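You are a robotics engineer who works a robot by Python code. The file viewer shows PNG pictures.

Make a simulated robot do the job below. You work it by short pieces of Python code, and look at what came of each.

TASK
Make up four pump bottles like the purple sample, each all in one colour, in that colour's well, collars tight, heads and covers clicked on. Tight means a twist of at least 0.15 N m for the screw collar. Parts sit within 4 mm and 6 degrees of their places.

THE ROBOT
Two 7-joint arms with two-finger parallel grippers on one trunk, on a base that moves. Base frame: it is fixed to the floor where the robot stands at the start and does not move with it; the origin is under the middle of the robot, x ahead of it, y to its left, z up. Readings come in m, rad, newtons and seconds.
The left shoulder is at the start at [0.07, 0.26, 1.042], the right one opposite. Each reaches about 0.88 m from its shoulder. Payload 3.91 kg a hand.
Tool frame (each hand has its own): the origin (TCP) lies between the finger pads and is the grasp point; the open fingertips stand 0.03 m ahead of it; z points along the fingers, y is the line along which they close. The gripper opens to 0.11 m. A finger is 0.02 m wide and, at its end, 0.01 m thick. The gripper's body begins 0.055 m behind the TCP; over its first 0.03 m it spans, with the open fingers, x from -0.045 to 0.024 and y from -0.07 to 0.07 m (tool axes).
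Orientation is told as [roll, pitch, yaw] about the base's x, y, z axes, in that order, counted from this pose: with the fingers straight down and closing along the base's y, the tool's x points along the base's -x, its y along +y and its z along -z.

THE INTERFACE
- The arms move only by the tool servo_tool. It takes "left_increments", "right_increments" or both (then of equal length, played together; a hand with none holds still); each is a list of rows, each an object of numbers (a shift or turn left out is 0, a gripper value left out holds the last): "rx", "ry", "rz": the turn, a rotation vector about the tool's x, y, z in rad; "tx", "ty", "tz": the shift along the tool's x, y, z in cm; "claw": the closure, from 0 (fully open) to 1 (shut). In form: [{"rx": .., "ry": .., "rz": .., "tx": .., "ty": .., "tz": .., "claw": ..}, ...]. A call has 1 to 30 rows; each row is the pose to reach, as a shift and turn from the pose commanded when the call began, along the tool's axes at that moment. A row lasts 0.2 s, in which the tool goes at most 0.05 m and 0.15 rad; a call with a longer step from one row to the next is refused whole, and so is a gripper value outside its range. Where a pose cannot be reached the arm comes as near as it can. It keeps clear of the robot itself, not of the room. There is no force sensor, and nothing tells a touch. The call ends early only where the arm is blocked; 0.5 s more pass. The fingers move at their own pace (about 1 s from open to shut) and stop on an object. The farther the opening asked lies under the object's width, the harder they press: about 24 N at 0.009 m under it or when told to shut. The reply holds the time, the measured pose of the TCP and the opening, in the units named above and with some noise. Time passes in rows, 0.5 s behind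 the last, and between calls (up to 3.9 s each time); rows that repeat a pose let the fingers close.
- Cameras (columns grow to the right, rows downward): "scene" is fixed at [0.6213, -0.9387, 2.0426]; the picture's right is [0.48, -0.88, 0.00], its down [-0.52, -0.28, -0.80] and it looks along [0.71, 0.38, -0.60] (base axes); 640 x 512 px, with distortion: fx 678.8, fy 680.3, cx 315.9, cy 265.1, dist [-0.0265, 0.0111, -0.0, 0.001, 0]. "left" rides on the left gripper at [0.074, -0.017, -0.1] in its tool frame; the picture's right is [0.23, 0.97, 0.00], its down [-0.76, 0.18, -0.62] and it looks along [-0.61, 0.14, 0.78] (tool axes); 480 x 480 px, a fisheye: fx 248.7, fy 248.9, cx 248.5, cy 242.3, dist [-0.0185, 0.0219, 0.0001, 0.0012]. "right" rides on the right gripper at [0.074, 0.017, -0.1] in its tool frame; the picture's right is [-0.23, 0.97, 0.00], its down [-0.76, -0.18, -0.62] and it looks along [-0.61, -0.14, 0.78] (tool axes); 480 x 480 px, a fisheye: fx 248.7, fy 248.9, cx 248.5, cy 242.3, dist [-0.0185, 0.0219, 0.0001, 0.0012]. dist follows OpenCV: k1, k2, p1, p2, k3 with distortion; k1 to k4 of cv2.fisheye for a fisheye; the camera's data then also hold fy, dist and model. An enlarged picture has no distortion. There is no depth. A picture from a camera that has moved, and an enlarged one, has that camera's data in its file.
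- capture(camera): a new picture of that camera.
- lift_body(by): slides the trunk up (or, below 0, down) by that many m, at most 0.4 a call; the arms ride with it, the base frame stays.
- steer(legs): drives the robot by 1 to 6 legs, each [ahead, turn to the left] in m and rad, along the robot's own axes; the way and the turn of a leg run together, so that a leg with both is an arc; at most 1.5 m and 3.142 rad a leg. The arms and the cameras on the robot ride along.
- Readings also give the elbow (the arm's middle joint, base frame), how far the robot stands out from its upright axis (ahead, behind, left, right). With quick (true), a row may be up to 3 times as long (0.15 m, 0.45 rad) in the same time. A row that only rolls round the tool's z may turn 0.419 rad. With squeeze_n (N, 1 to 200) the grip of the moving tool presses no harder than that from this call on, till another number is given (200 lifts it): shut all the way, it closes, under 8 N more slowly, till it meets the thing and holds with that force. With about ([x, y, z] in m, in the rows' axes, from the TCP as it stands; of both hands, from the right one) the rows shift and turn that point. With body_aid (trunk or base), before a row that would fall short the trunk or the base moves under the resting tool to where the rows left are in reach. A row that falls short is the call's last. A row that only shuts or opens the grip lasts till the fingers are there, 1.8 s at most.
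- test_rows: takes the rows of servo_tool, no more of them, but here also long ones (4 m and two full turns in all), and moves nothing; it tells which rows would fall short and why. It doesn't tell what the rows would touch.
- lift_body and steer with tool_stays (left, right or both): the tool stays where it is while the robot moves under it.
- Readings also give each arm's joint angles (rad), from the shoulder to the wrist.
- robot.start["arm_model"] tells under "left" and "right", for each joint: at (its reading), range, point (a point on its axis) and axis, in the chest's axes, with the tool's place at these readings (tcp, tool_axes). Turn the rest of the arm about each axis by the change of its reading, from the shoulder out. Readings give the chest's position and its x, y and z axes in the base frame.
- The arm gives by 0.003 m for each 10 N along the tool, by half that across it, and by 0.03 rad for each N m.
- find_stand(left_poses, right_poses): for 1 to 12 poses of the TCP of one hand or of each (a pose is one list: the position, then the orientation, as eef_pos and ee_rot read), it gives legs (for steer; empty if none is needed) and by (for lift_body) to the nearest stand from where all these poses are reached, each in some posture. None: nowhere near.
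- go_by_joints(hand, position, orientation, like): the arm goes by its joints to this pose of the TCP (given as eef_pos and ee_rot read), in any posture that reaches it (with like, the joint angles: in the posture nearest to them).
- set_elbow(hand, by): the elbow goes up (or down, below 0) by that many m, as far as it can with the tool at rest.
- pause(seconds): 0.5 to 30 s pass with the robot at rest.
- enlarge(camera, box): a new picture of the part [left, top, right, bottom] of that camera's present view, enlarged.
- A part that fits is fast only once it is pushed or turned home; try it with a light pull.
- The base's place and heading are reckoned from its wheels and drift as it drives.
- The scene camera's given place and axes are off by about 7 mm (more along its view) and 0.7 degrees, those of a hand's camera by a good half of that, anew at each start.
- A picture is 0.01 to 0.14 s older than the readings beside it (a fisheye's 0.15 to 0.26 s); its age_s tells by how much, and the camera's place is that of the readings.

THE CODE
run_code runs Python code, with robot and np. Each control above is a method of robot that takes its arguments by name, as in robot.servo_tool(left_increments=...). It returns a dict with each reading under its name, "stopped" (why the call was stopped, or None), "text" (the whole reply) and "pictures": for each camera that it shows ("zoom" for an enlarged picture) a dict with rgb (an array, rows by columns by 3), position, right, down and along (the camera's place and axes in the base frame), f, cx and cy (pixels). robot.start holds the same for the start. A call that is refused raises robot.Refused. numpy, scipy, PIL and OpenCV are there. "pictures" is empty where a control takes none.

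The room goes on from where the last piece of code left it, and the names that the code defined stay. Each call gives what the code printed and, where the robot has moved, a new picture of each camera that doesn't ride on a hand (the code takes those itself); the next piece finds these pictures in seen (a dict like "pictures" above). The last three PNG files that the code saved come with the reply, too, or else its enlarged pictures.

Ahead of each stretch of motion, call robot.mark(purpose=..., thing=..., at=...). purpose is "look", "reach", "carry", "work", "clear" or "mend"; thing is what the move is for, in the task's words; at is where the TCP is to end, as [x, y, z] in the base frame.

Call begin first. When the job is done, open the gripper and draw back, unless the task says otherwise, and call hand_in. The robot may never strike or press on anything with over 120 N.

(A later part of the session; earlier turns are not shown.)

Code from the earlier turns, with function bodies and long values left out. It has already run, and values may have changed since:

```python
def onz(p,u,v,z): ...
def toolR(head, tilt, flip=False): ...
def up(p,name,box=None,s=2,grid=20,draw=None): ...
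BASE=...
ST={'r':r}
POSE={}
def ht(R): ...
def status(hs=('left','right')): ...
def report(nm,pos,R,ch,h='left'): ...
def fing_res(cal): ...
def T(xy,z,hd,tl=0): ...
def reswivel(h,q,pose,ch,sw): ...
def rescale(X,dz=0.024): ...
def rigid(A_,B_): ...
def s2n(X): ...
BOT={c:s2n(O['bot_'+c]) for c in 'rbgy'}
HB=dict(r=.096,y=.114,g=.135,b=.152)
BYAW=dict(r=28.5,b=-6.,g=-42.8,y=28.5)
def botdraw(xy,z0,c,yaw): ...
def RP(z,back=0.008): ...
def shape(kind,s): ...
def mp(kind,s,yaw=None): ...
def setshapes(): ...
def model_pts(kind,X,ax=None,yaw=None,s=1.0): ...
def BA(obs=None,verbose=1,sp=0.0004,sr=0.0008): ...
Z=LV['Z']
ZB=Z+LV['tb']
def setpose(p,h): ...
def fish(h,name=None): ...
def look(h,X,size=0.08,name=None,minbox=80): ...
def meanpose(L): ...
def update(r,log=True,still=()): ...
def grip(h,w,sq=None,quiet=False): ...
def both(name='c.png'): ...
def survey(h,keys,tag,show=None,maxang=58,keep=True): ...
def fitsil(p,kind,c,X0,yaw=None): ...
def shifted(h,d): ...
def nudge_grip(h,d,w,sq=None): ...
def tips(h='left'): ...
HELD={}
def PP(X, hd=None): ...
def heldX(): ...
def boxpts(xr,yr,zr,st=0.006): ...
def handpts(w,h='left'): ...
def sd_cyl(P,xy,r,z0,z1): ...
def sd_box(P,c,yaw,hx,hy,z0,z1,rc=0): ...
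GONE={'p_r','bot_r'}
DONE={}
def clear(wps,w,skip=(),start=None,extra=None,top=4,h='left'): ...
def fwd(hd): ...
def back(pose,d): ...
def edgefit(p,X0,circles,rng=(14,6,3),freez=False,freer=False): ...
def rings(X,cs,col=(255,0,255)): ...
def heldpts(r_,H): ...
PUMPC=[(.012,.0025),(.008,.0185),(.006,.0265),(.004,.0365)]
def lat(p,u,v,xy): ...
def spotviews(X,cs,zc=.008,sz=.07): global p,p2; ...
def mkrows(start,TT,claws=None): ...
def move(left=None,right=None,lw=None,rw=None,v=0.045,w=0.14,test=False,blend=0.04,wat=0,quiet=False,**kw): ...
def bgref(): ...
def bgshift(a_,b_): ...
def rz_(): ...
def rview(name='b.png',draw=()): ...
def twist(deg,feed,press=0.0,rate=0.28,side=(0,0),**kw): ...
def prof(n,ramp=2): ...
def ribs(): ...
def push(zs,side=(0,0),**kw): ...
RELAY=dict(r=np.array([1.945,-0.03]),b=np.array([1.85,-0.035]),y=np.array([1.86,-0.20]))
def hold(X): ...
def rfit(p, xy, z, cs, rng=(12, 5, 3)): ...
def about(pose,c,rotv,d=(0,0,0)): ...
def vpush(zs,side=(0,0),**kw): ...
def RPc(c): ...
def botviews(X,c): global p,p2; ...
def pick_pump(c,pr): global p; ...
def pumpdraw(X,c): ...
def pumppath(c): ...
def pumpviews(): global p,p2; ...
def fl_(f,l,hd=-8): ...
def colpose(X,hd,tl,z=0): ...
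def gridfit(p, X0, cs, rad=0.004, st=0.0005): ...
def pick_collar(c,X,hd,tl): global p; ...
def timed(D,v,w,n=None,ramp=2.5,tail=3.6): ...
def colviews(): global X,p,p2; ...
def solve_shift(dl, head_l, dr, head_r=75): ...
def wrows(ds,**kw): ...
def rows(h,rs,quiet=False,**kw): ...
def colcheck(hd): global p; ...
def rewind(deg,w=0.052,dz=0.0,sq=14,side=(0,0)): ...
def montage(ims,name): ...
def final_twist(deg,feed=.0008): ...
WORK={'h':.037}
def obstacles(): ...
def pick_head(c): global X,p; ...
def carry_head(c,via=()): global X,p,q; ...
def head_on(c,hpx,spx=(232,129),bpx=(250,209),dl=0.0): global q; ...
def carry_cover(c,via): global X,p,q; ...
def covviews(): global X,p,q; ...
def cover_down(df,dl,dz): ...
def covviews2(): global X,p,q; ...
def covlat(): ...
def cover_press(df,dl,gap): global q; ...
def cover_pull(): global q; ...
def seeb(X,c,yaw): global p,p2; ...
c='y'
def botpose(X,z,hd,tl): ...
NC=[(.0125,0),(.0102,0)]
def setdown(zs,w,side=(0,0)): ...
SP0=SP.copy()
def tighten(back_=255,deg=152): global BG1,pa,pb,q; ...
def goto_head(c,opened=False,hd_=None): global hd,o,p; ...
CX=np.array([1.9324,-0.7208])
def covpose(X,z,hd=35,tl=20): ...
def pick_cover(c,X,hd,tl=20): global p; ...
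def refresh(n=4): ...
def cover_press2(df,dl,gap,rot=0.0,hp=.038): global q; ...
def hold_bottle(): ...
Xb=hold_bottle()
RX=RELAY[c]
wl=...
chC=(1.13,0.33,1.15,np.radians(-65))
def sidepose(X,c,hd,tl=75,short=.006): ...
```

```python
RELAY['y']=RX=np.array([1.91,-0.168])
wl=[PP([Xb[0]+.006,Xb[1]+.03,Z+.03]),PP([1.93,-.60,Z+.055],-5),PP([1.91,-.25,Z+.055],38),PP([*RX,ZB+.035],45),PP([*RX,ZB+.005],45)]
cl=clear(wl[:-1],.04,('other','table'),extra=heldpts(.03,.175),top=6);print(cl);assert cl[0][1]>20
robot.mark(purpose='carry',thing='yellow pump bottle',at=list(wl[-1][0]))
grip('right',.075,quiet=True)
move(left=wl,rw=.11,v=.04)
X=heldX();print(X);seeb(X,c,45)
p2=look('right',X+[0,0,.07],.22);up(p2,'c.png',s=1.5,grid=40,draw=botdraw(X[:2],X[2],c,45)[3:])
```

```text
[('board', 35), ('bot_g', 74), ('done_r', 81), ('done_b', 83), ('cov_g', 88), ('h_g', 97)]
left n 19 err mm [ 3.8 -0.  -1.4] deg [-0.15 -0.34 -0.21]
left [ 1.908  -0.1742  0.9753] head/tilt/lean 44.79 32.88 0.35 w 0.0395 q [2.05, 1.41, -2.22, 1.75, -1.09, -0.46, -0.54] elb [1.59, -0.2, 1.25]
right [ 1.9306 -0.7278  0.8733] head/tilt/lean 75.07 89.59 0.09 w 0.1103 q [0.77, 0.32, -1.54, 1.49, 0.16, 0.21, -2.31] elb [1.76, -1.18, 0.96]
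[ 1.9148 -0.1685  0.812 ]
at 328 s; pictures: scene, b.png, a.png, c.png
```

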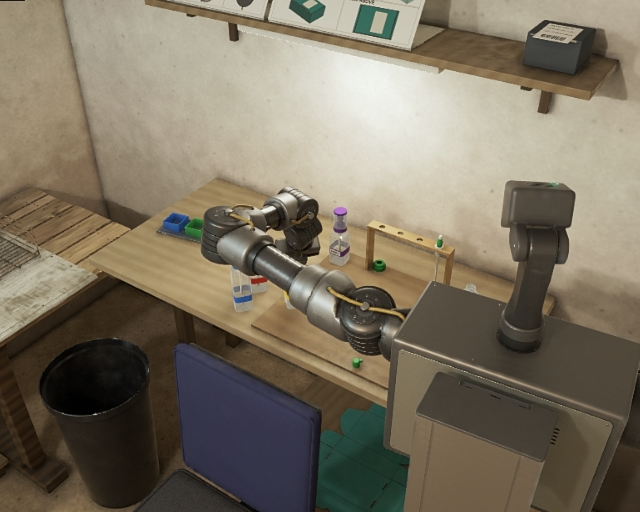

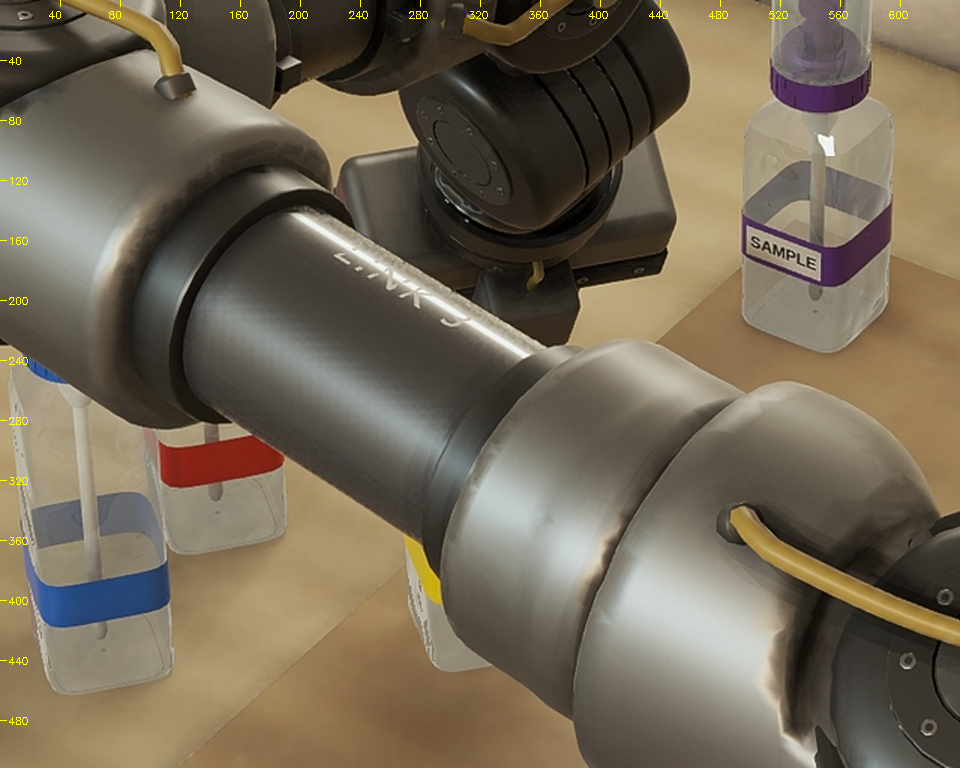

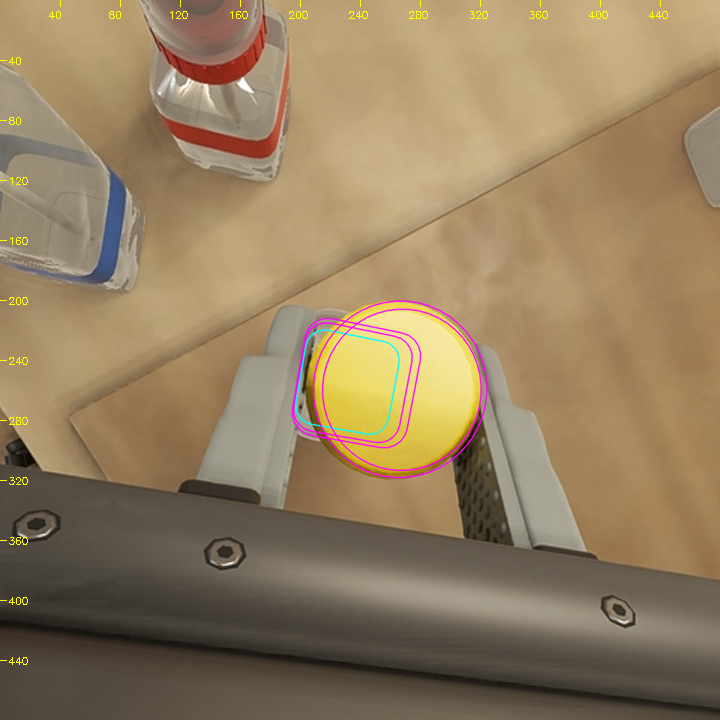

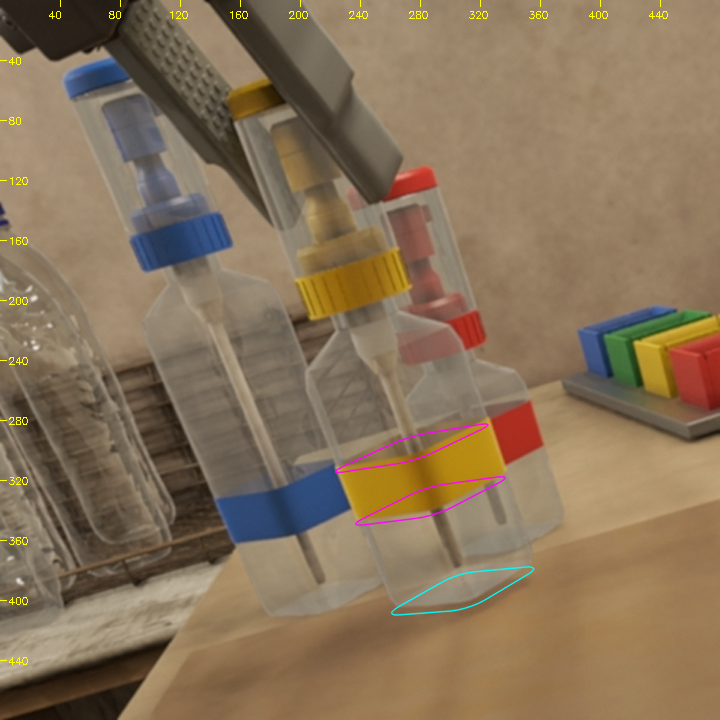

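```python
robot.mark(purpose='carry',thing='yellow pump bottle',at=list(POSE['left'][0]-[0,0,.005]))
setdown((.003,.0055,.0065),.062);status(['left'])
DONE['y']=heldX()[:2].copy();print(DONE)
p2=look('right',np.r_[DONE['y'],ZB+.07],.22);up(p2,'c.png',s=1.5,grid=40,draw=botdraw(DONE['y'],ZB,c,45)[3:])
c='g';XB=BOT['g'];NT=Z+HB[c];SP=SP0.copy();CX=SP.copy()
wl=[back(POSE['left'],.055),T([1.93,-.40],1.0,25,18),botpose(XB-[.02,-.03],NT+.065,8,4),botpose(XB,NT+.035,5,0)]
print(clear(wl,.062,('bot_g',),top=6),clear([botpose(XB,NT-.011,5,0)],.05,('bot_g',),start=wl[-1]))
move(left=wl+[botpose(XB,NT-.011,5,0)],right=[RPc(c)],test=True)
```

```text
left [ 1.908  -0.1734  0.9687] head/tilt/lean 44.76 32.93 0.33 w 0.0623 q [2.03, 1.41, -2.22, 1.75, -1.07, -0.47, -0.54] elb [1.59, -0.2, 1.25]
{'r': array([ 1.945, -0.03 ]), 'b': array([ 1.8501, -0.0362]), 'y': array([ 1.9149, -0.1676])}
[('done_y', 9), ('done_b', 67), ('bar', 72), ('post-1', 72), ('done_r', 87), ('p_g', 93)] [('bar', 62), ('post-1', 62), ('cov_g', 71), ('p_g', 79)]
left 17 rows; sim [ 1.7644  0.2681 -2.1031  1.1835 -1.1885  0.3505 -0.5492] 0.00015383451226565437
right 17 rows; sim [ 0.7949  0.3323 -1.5327  1.5468  0.1458  0.1653 -2.2997] 0.00018898451501223
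every row is in reach
at 330 s; pictures: scene, c.png
```

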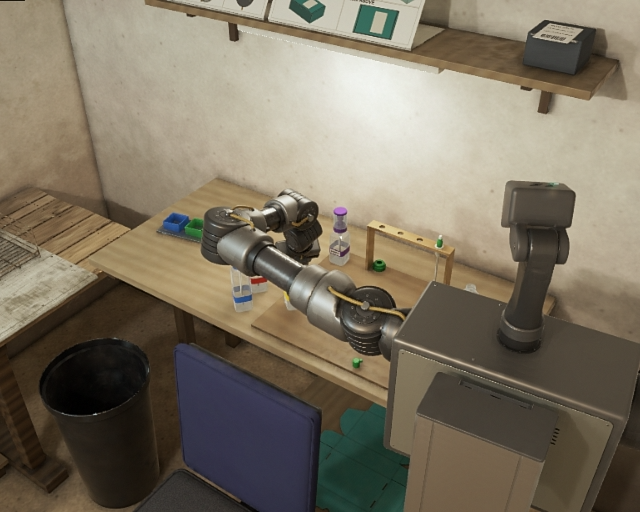

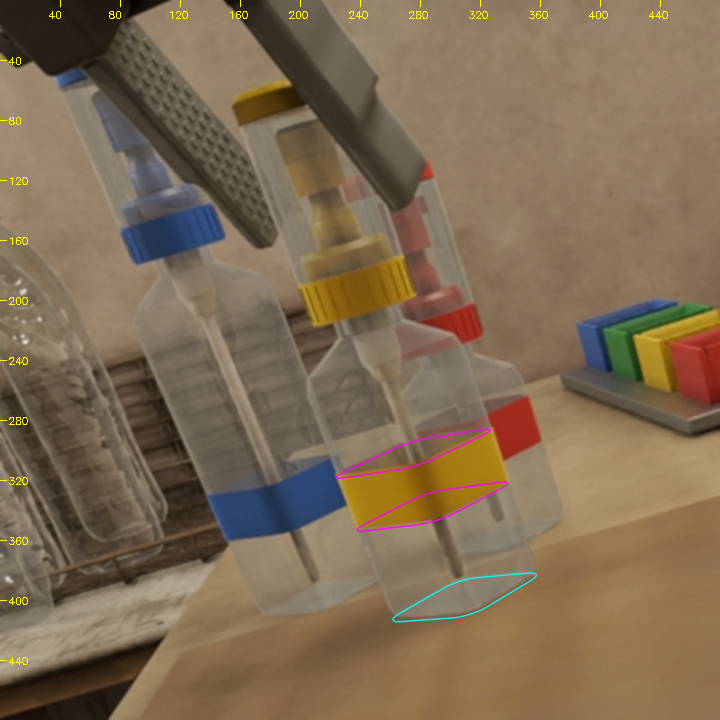

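```python
robot.mark(purpose='reach',thing='green bottle',at=list(wl[-1][0]))
move(left=wl,right=[RPc(c)],lw=.05,wat=.5)
p=look('left',[*XB,NT-.03],.12);up(p,'a.png',s=2,grid=40,draw=botdraw(XB,Z,c,BYAW[c]))
p2=look('left',[*XB,NT],.05);up(p2,'b.png',s=1.5,grid=40,draw=rings(np.r_[XB,NT],NC))
```

```text
left n 16 err mm [-0.1 -2.1 -1.7] deg [0.16 0.1  0.1 ]
right n 16 err mm [-0.4 -0.3  0.5] deg [-0.17 -0.09 -0.2 ]
left [ 2.0681 -0.6238  0.9975] head/tilt/lean 5.1 -0.09 -0.16 w 0.0504 q [1.86, 0.25, -2.13, 1.2, -1.21, 0.43, -0.53] elb [1.87, -0.5, 1.32]
right [ 1.9286 -0.7271  0.8951] head/tilt/lean 74.8 89.86 0.13 w 0.1103 q [0.79, 0.34, -1.53, 1.55, 0.15, 0.16, -2.31] elb [1.77, -1.19, 0.97]
at 333 s; pictures: scene, a.png, b.png
```

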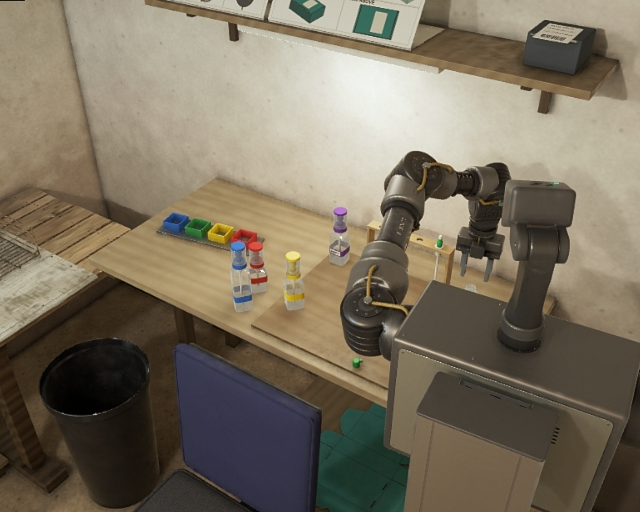

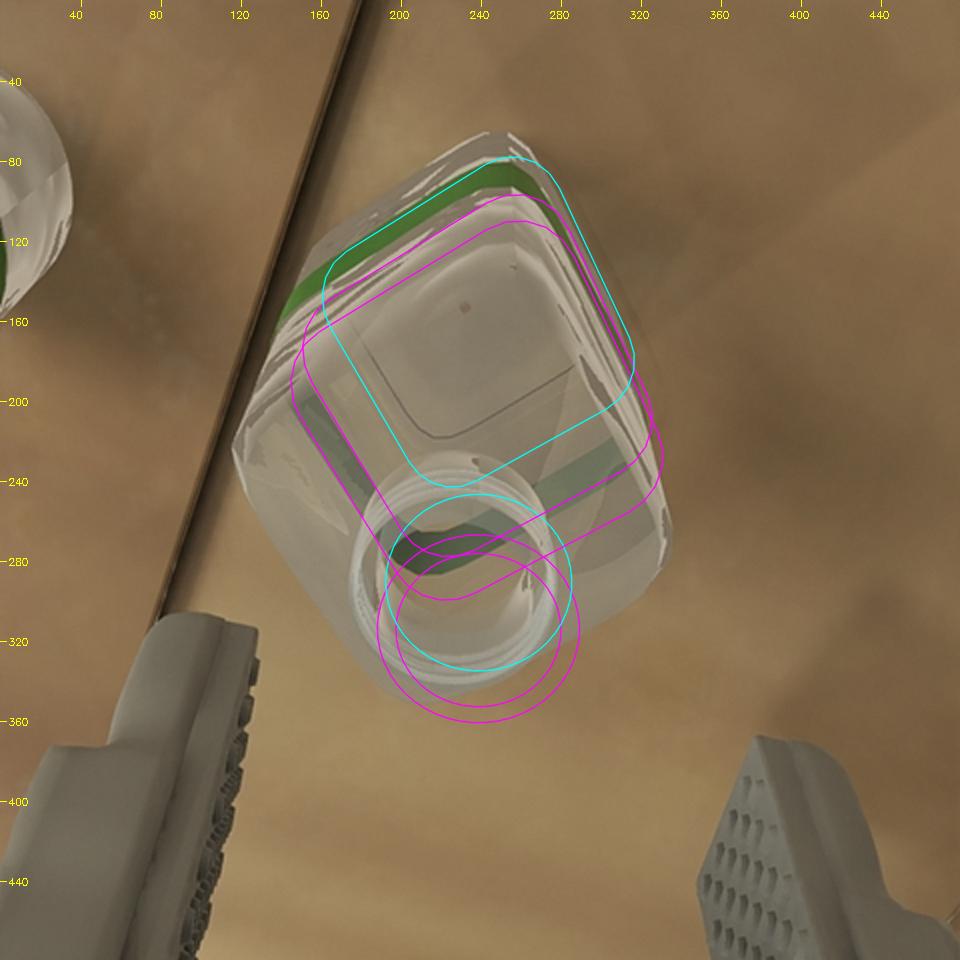

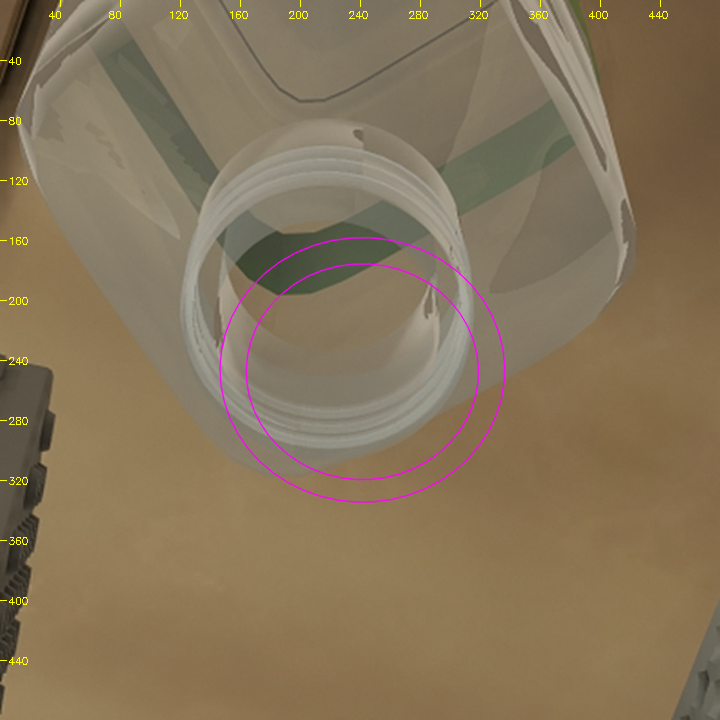

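```python
X1=onz(p2,218,209,NT);print(X1,X1[:2]-XB)
g=botpose(X1[:2],NT-.011,5,0);robot.mark(purpose='reach',thing='green bottle',at=list(g[0]))
move(left=[g],v=.025)
p2=look('left',[*X1[:2],NT],.05);up(p2,'b.png',s=1.5,grid=40,draw=rings(X1,NC))
```

```text
[ 2.0726 -0.6172  0.9342] [0.0045 0.0046]
left n 6 err mm [-1.  -0.5  0.2] deg [0.19 0.2  0.16]
left [ 2.0716 -0.6177  0.9534] head/tilt/lean 5.16 -0.18 -0.21 w 0.0504 q [1.78, 0.25, -2.15, 1.16, -1.16, 0.39, -0.55] elb [1.87, -0.5, 1.29]
at 335 s; pictures: scene, b.png
```

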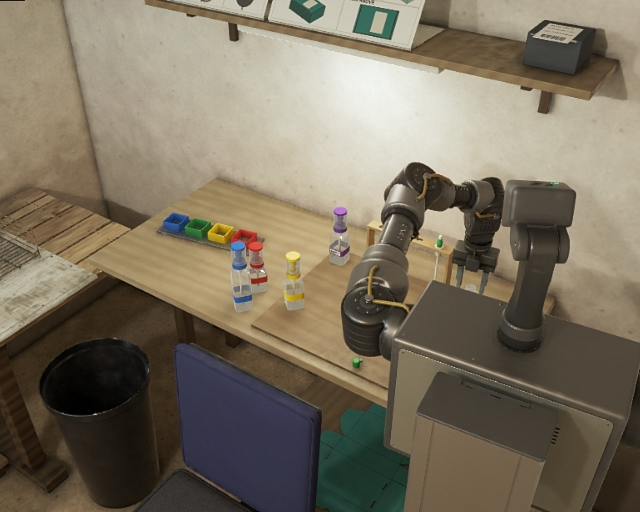

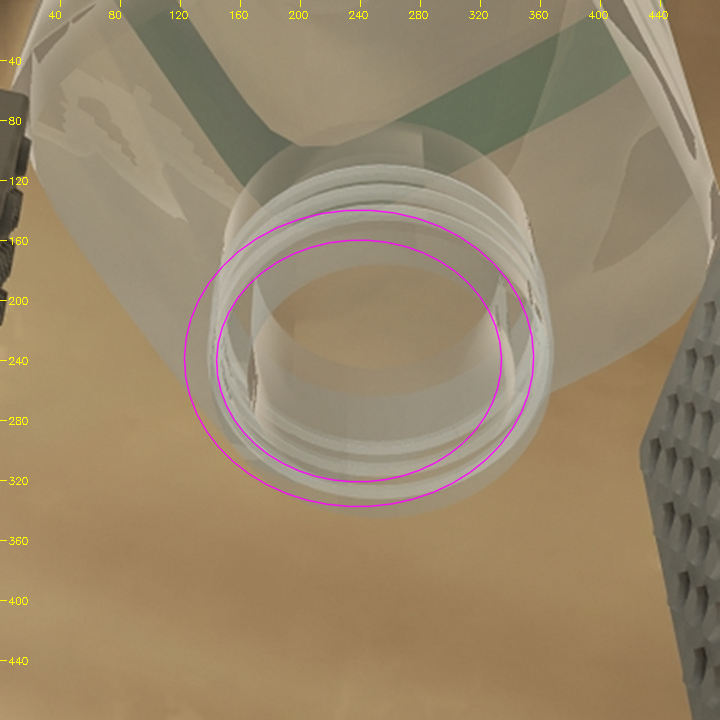

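```python
X1=onz(p2,254,246,NT);x,R=POSE['left'];rel=R.T@(X1-x);print(rel)
nudge_grip('left',R@[0,rel[1],0],0,15)
x,R=POSE['left'];X1=x+R@[rel[0],0,rel[2]];hold(np.r_[X1[:2],Z]);GONE.add('bot_g')
p=look('left',[*X1[:2],NT-.03],.12);up(p,'c.png',s=1.5,grid=40,draw=botdraw(heldX()[:2],Z,c,BYAW[c]))
X=heldX();HS=HELD['hd']-15-BYAW[c];print(HS)
wl=[PP(X+[-.005,0,.025]),PP([1.975,-.625,Z+.03],HS-6),PP([*(SP+.045*fwd(75)),Z+.028],HS),PP([*SP,Z+.022],HS),PP([*SP,Z+.006],HS)]
cl=clear(wl,.025,('table',),extra=np.r_[heldpts(.032,.11),heldpts(.013,.135)],top=6);print(cl);assert cl[0][1]>8
robot.mark(purpose='carry',thing='green bottle',at=list(wl[-1][0]))
move(left=wl,blend=.03,v=.035);X=heldX();print(X);botviews(X,c)
```

```text
[0.0012 0.0013 0.0192]
left [ 2.0719 -0.6177  0.9537] head/tilt/lean 5.05 -0.11 -0.1 w 0.0237 q [1.78, 0.25, -2.15, 1.16, -1.16, 0.39, -0.55] elb [1.87, -0.5, 1.29]
held at [0.0014 0.0001 0.155 ]
32.849999999999994
[('board', 1), ('other', 22), ('cov_g', 39), ('bar', 59), ('post-1', 59), ('p_g', 74)]
Traceback (most recent call last):
  File "code163", line 7, in <module>
    cl=clear(wl,.025,('table',),extra=np.r_[heldpts(.032,.11),heldpts(.013,.135)],top=6);print(cl);assert cl[0][1]>8
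                                                                                                          ^^^^^^^^^^
AssertionError
at 336 s; pictures: scene, c.png
```

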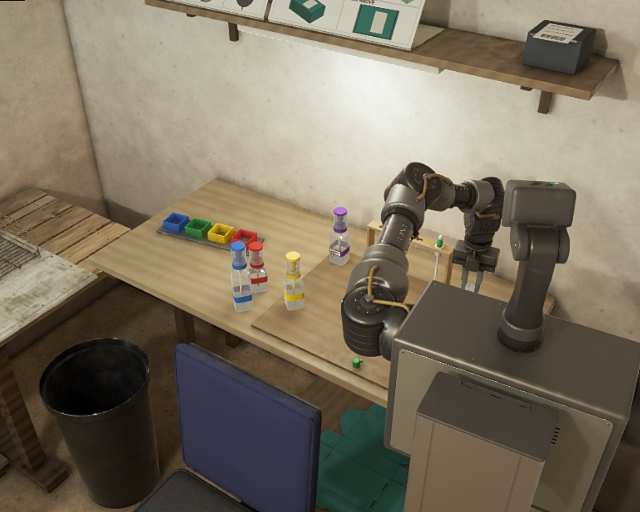

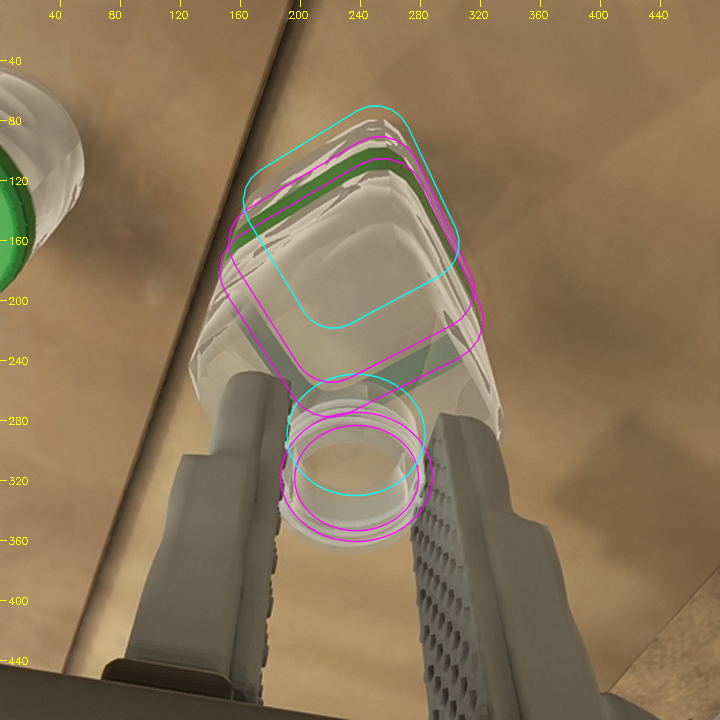

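```python
wl[0]=PP(X+[-.003,-.002,.03]);wl[1]=PP([1.975,-.625,Z+.032],HS-6)
robot.mark(purpose='carry',thing='green bottle',at=list(wl[-1][0]))
move(left=wl,blend=.03,v=.035);X=heldX();print(X);botviews(X,c)
```

```text
left n 11 err mm [1.3 1.7 0.6] deg [-0.31  0.01 -0.14]
left [ 1.9319 -0.7176  0.9603] head/tilt/lean 32.71 -0.29 0.26 w 0.0237 q [1.79, 0.26, -1.96, 1.81, -1.19, 0.14, 0.52] elb [1.87, -0.5, 1.31]
[ 1.9329 -0.7179  0.8054]
at 339 s; pictures: scene, a.png, b.png
```

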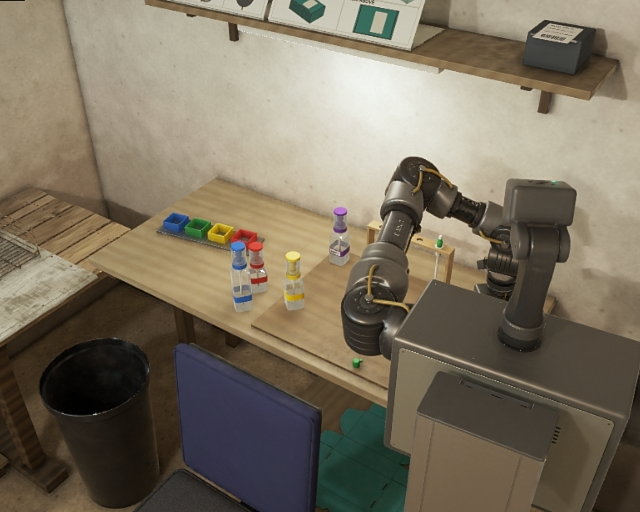

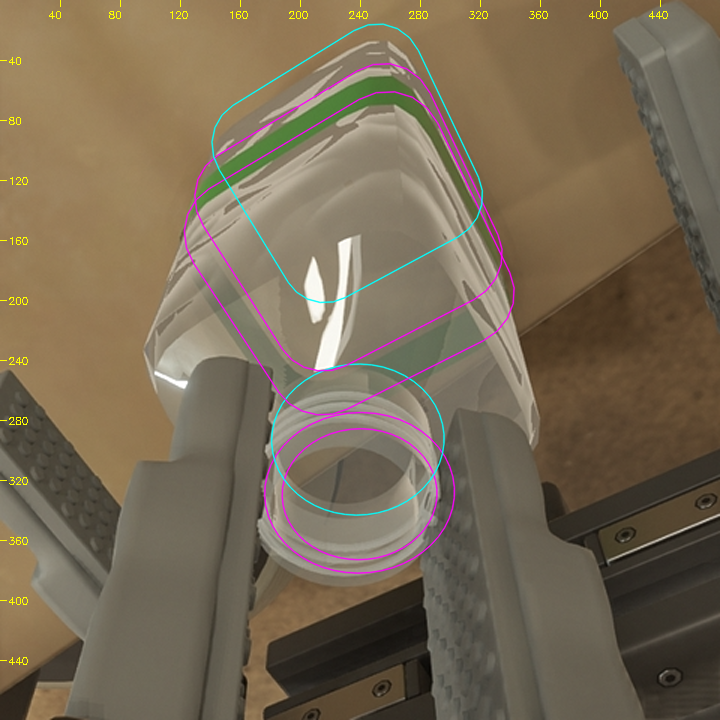

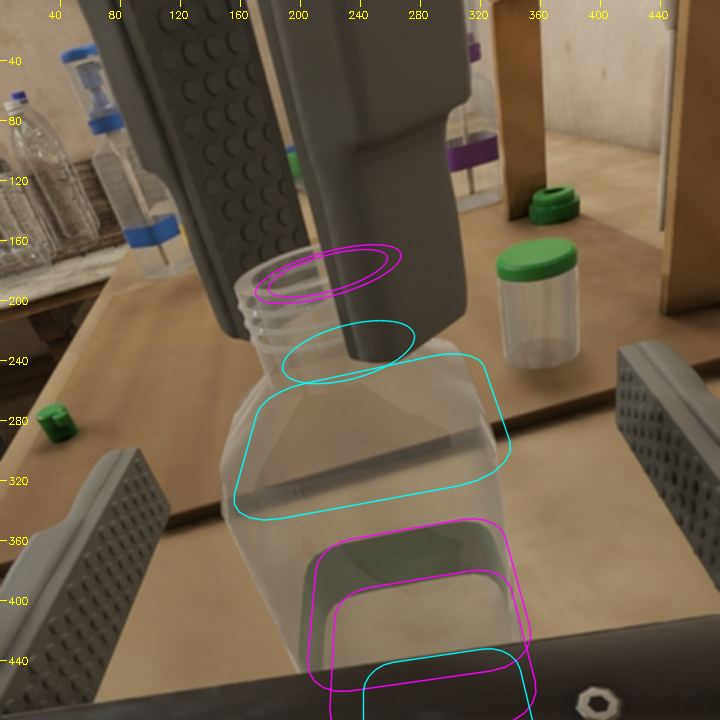

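```python
robot.mark(purpose='carry',thing='green bottle',at=list(POSE['left'][0]-[0,0,.007]))
setdown((.004,.0068,.0076),.045,side=(.0003,-.0006))
robot.mark(purpose='reach',thing='green bottle',at=list(POSE['right'][0]))
grip('right',0,200);status(['left'])
WORK['h']=0.0
botviews(np.r_[SP,Z],c)
k='p_g';pr=BASE[k]+[.0005,.002,0]
wl=[back(POSE['left'],.05),T([2.04,-.60],1.03,18,10),T(pr-[.03,.025,0],pr[2]+.068,8,18),T(pr,pr[2]+.048,5,20)]
print(clear(wl,.04,(k,),top=6));move(left=wl+[T(pr,pr[2]+.0085,5,20)],test=True)
```

```text
right [ 1.9285 -0.7268  0.8948] head/tilt/lean 74.87 90.02 -0.07 w 0.0494 q [0.78, 0.33, -1.53, 1.54, 0.15, 0.17, -2.3] elb [1.77, -1.18, 0.97]
left [ 1.9328 -0.7173  0.9526] head/tilt/lean 32.66 -0.31 0.21 w 0.0444 q [1.78, 0.26, -1.97, 1.8, -1.19, 0.13, 0.52] elb [1.87, -0.5, 1.3]
[('work', -2), ('other', 17), ('bar', 45), ('post-1', 45), ('p_g_tube', 47), ('table', 124)]
left 13 rows; sim [ 1.8717  0.4787 -2.2258  1.1919 -0.9391  0.1729 -0.6984] 0.00014101996418190908
every row is in reach
at 341 s; pictures: scene, a.png, b.png
```

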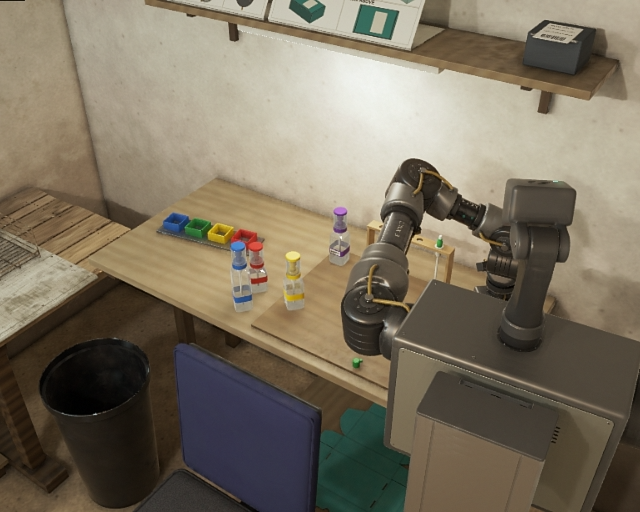

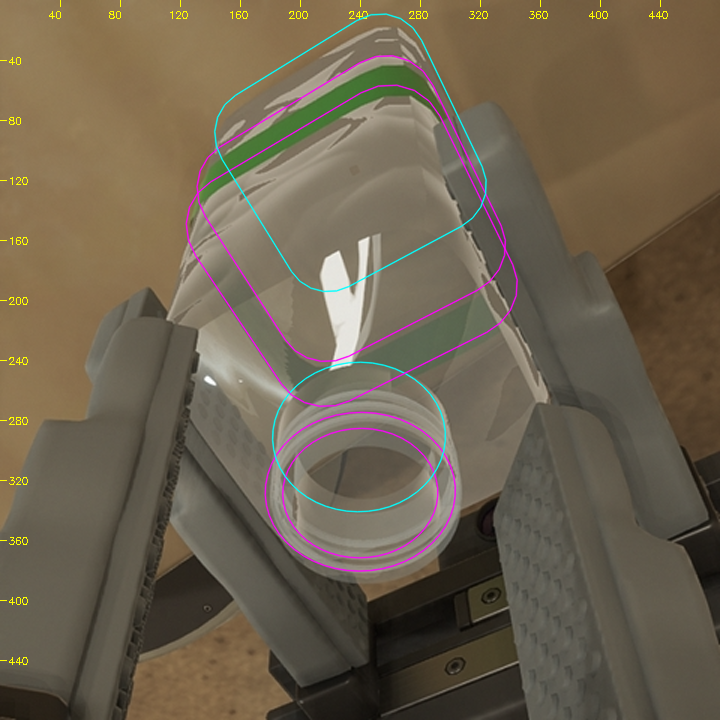

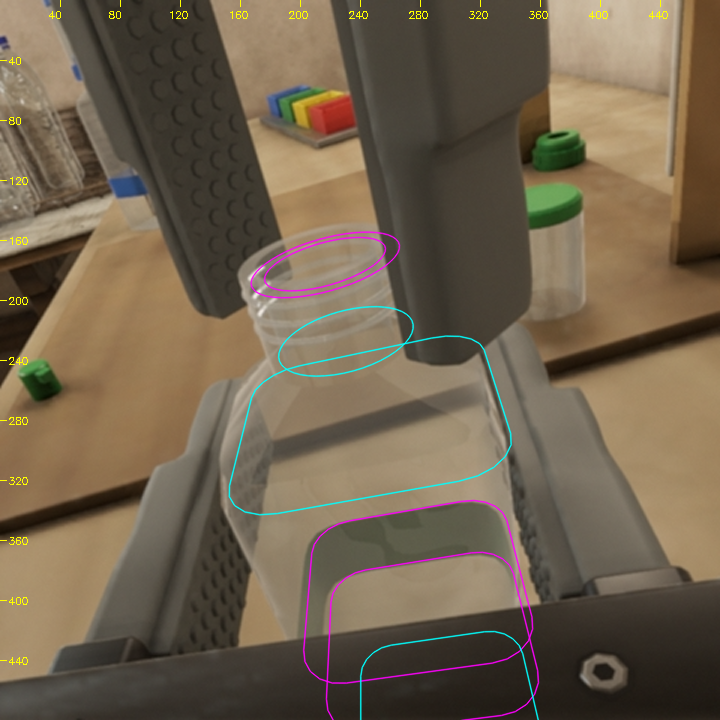

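```python
SP=np.array([1.9307,-0.7200]);CX=SP.copy()
robot.mark(purpose='reach',thing='green pump',at=list(wl[-1][0]))
move(left=wl,lw=.04,wat=.4)
o=survey('left',[k],'x',None,62,keep=False)
p=look('left',pr+[0,0,.015],0.06);up(p,'a.png',s=1.5,grid=40,draw=pumpdraw(o[k],c));fish('right');both()
```

```text
left n 12 err mm [-2.4 -0.5  0.5] deg [0.22 0.1  0.12]
left [ 2.1441 -0.4963  1.0459] head/tilt/lean 5.12 19.92 -0.22 w 0.0396 q [1.92, 0.48, -2.16, 1.18, -1.04, 0.19, -0.74] elb [1.83, -0.42, 1.34]
p_g [ 2.1577 -0.4952] d [1.4 1.7] grow 1.1 med 0.35 rad 51
at 344 s; pictures: scene, a.png, c.png
```

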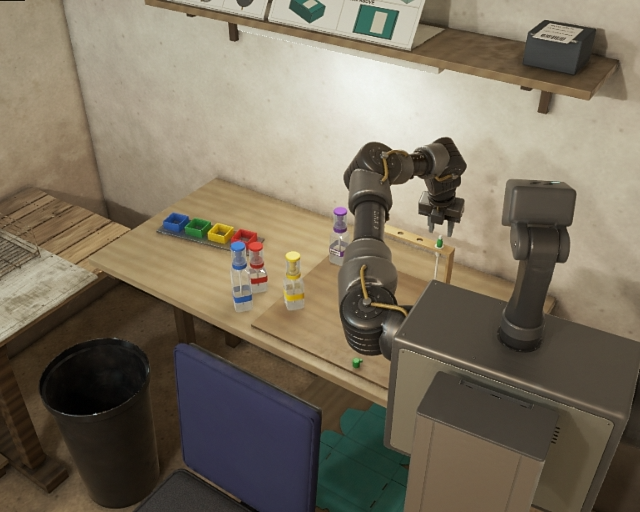

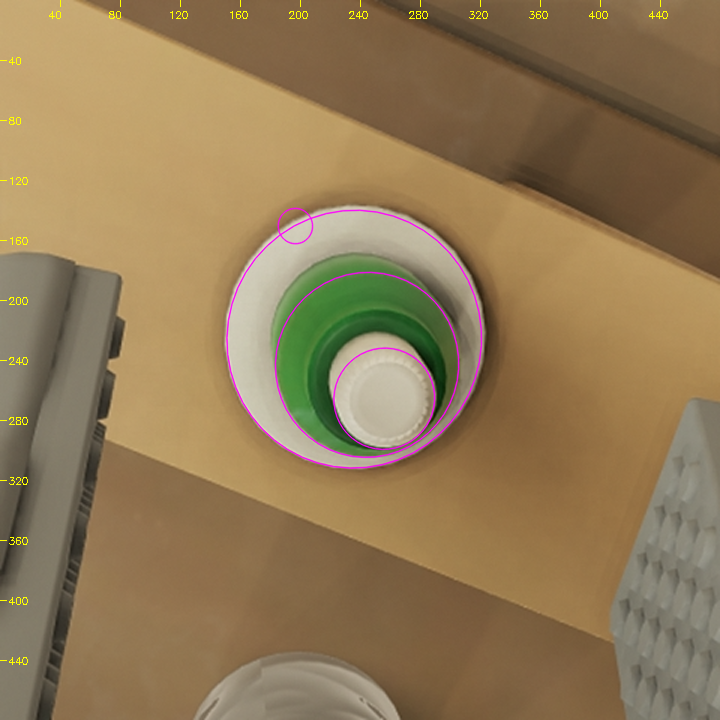

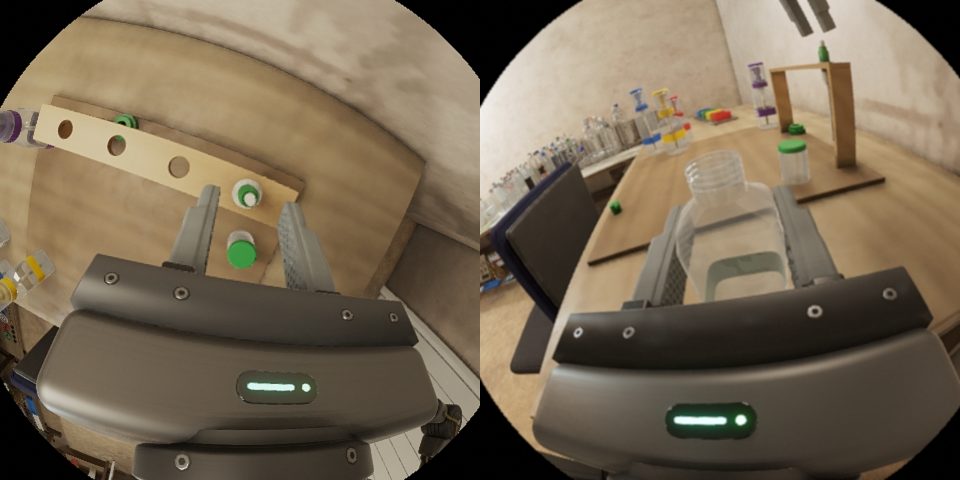

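```python
pick_pump(c,o[k])
assert .013<ST['r']['left_width']<.017
import shutil;shutil.copy('b.png','c.png')
X0=heldX();L=HB[c]-.0088;zt=max(X0[2]+L+.03,NT+L+.035)
wl=[PP(X0+[0,0,L+.012]),PP([X0[0]-.015,X0[1]-.01,zt]),PP([*SP,NT+L+.04],-8),PP([*SP,NT+L+.008],-8)]
print(clear(wl[:-1],.016,('p_g','bar'),top=6,extra=np.array([[0,0,-z] for z in np.linspace(0,L,12)])@HELD['R']+HELD['off']))
robot.mark(purpose='carry',thing='green pump',at=list(wl[-1][0]))
move(left=wl,blend=.02,v=.04);pumpviews()
```

```text
left n 6 err mm [ 0.5 -0.2 -0.9] deg [-0.26 -0.06  0.12]
p_g [ 2.1571 -0.4947] d [0.9 2.3] grow -0.3 med 0.56 rad 52 
rel [-0.0035 -0.001   0.0368]
left [ 2.1476 -0.4958  1.0054] head/tilt/lean 5.13 20.02 0.27 w 0.0147 q [1.84, 0.48, -2.15, 1.16, -0.99, 0.15, -0.74] elb [1.84, -0.42, 1.31]
held at [-0.0037 -0.      0.0372]
[('post-1', 15), ('board', 34), ('work', 37), ('table', 44), ('other', 73), ('cov_g', 78)]
left n 16 err mm [-0.5  0.4 -1. ] deg [ 0.08 -0.28 -0.23]
left [ 1.921  -0.7183  1.1041] head/tilt/lean -8.23 20.28 -0.12 w 0.0147 q [2.17, 0.31, -1.92, 2.15, -1.17, 0.05, 0.1] elb [1.81, -0.49, 1.43]
[ 1.9303 -0.7196  1.0679]
at 351 s; pictures: scene, c.png, a.png, b.png
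```

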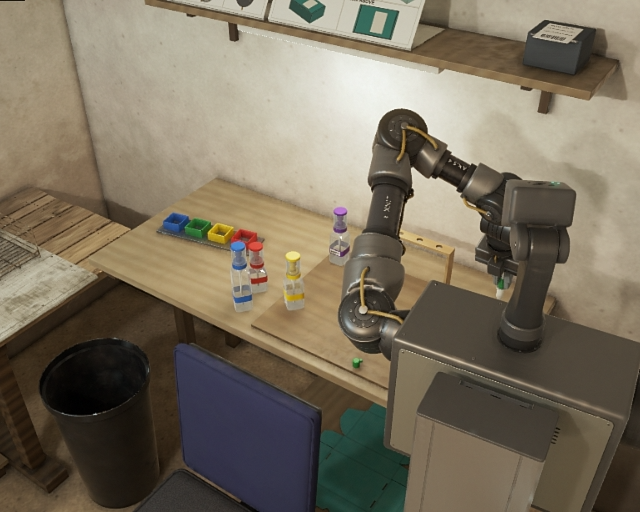

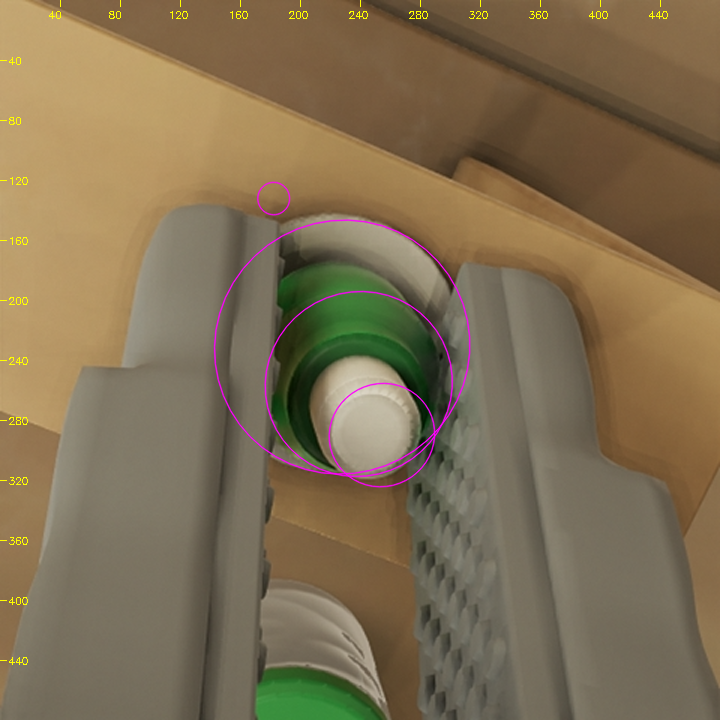

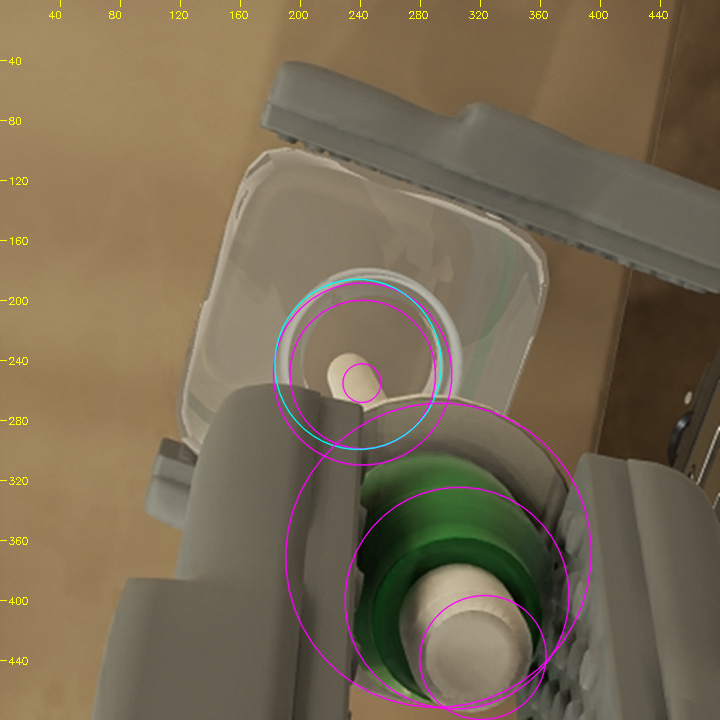

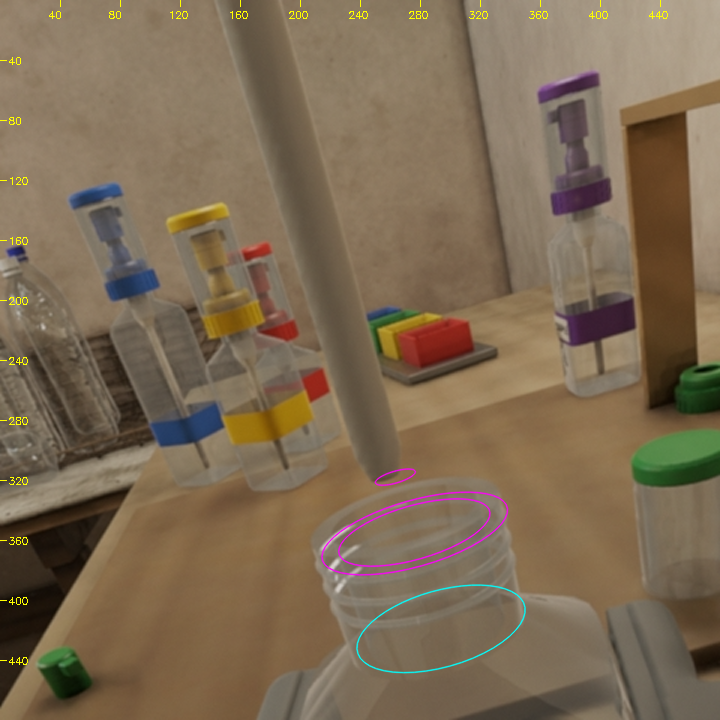

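```python
d=fl_(.8,-2.2);X=heldX();g=shifted('left',d-[0,0,X[2]-NT-.012]);robot.mark(purpose='carry',thing='green pump',at=list(g[0]))
move(left=[shifted('left',d-[0,0,.012]),g],v=.025,blend=.005);pumpviews()
```

```text
left n 9 err mm [-0.1 -1.  -0.2] deg [-0.09  0.06 -0.06]
left [ 1.9214 -0.7215  0.9821] head/tilt/lean -8.29 20.24 -0.02 w 0.0147 q [1.92, 0.25, -2.05, 2.13, -1.11, -0.26, 0.11] elb [1.86, -0.51, 1.35]
[ 1.9307 -0.7229  0.946 ]
at 353 s; pictures: scene, a.png, b.png
```

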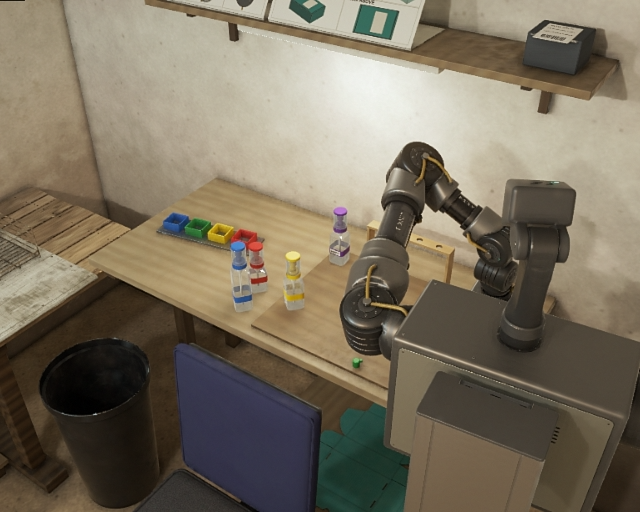

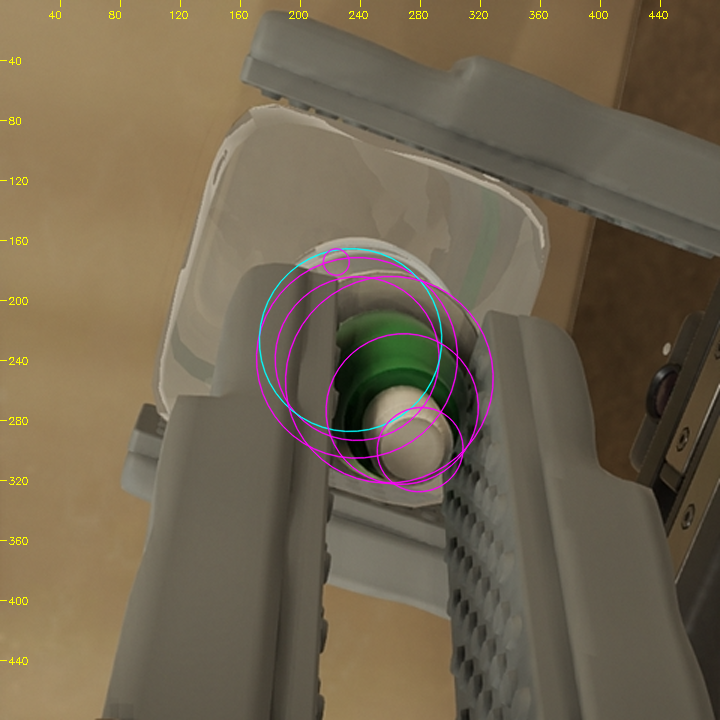

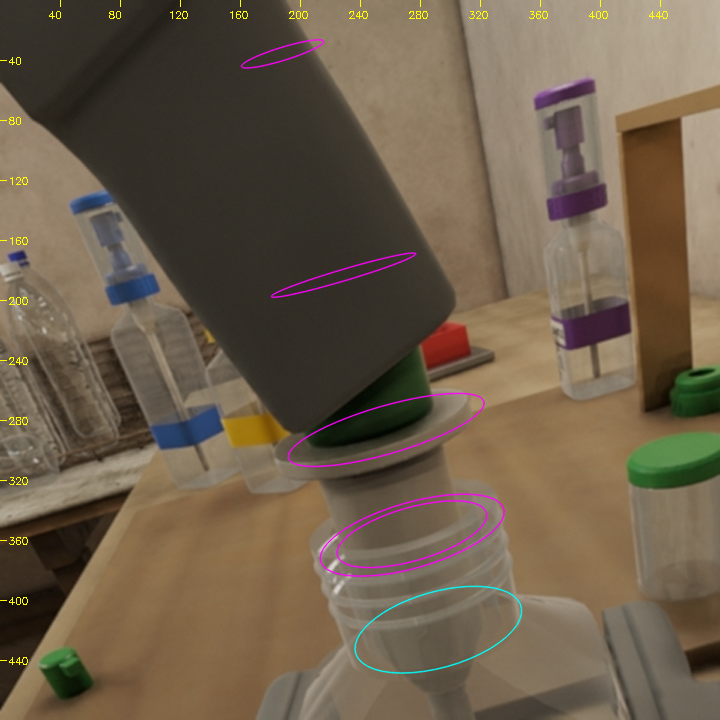

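```python
a_=[lat(p2,*u,SP) for u in[(184,312),(313,273),(206,364),(333,333)]];print(a_)
gap=(a_[0][1]+a_[1][1]-a_[2][1]-a_[3][1])/2;df=((a_[2][0]+a_[3][0])-(a_[0][0]+a_[1][0]))/2;print(gap,df)
robot.mark(purpose='carry',thing='green pump',at=list(POSE['left'][0]-[0,0,gap]))
setdown((.003,gap-.003,gap-.001,gap-.0003),.04,side=fl_(df,1.0)[:2]);status(['left'])
WORK['h']=.037
spotviews(np.r_[SP,NT],PUMPC,.012,.07)
```

```text
[(-13.7, 0.9468), (10.9, 0.9469), (-13.2, 0.9366), (12.3, 0.9355)]
0.010799999999999976 0.9500000000000002
left [ 1.9225 -0.7194  0.9729] head/tilt/lean -8.28 20.34 -0.06 w 0.04 q [1.89, 0.25, -2.06, 2.12, -1.11, -0.29, 0.09] elb [1.86, -0.51, 1.34]
at 354 s; pictures: scene, a.png, b.png
```

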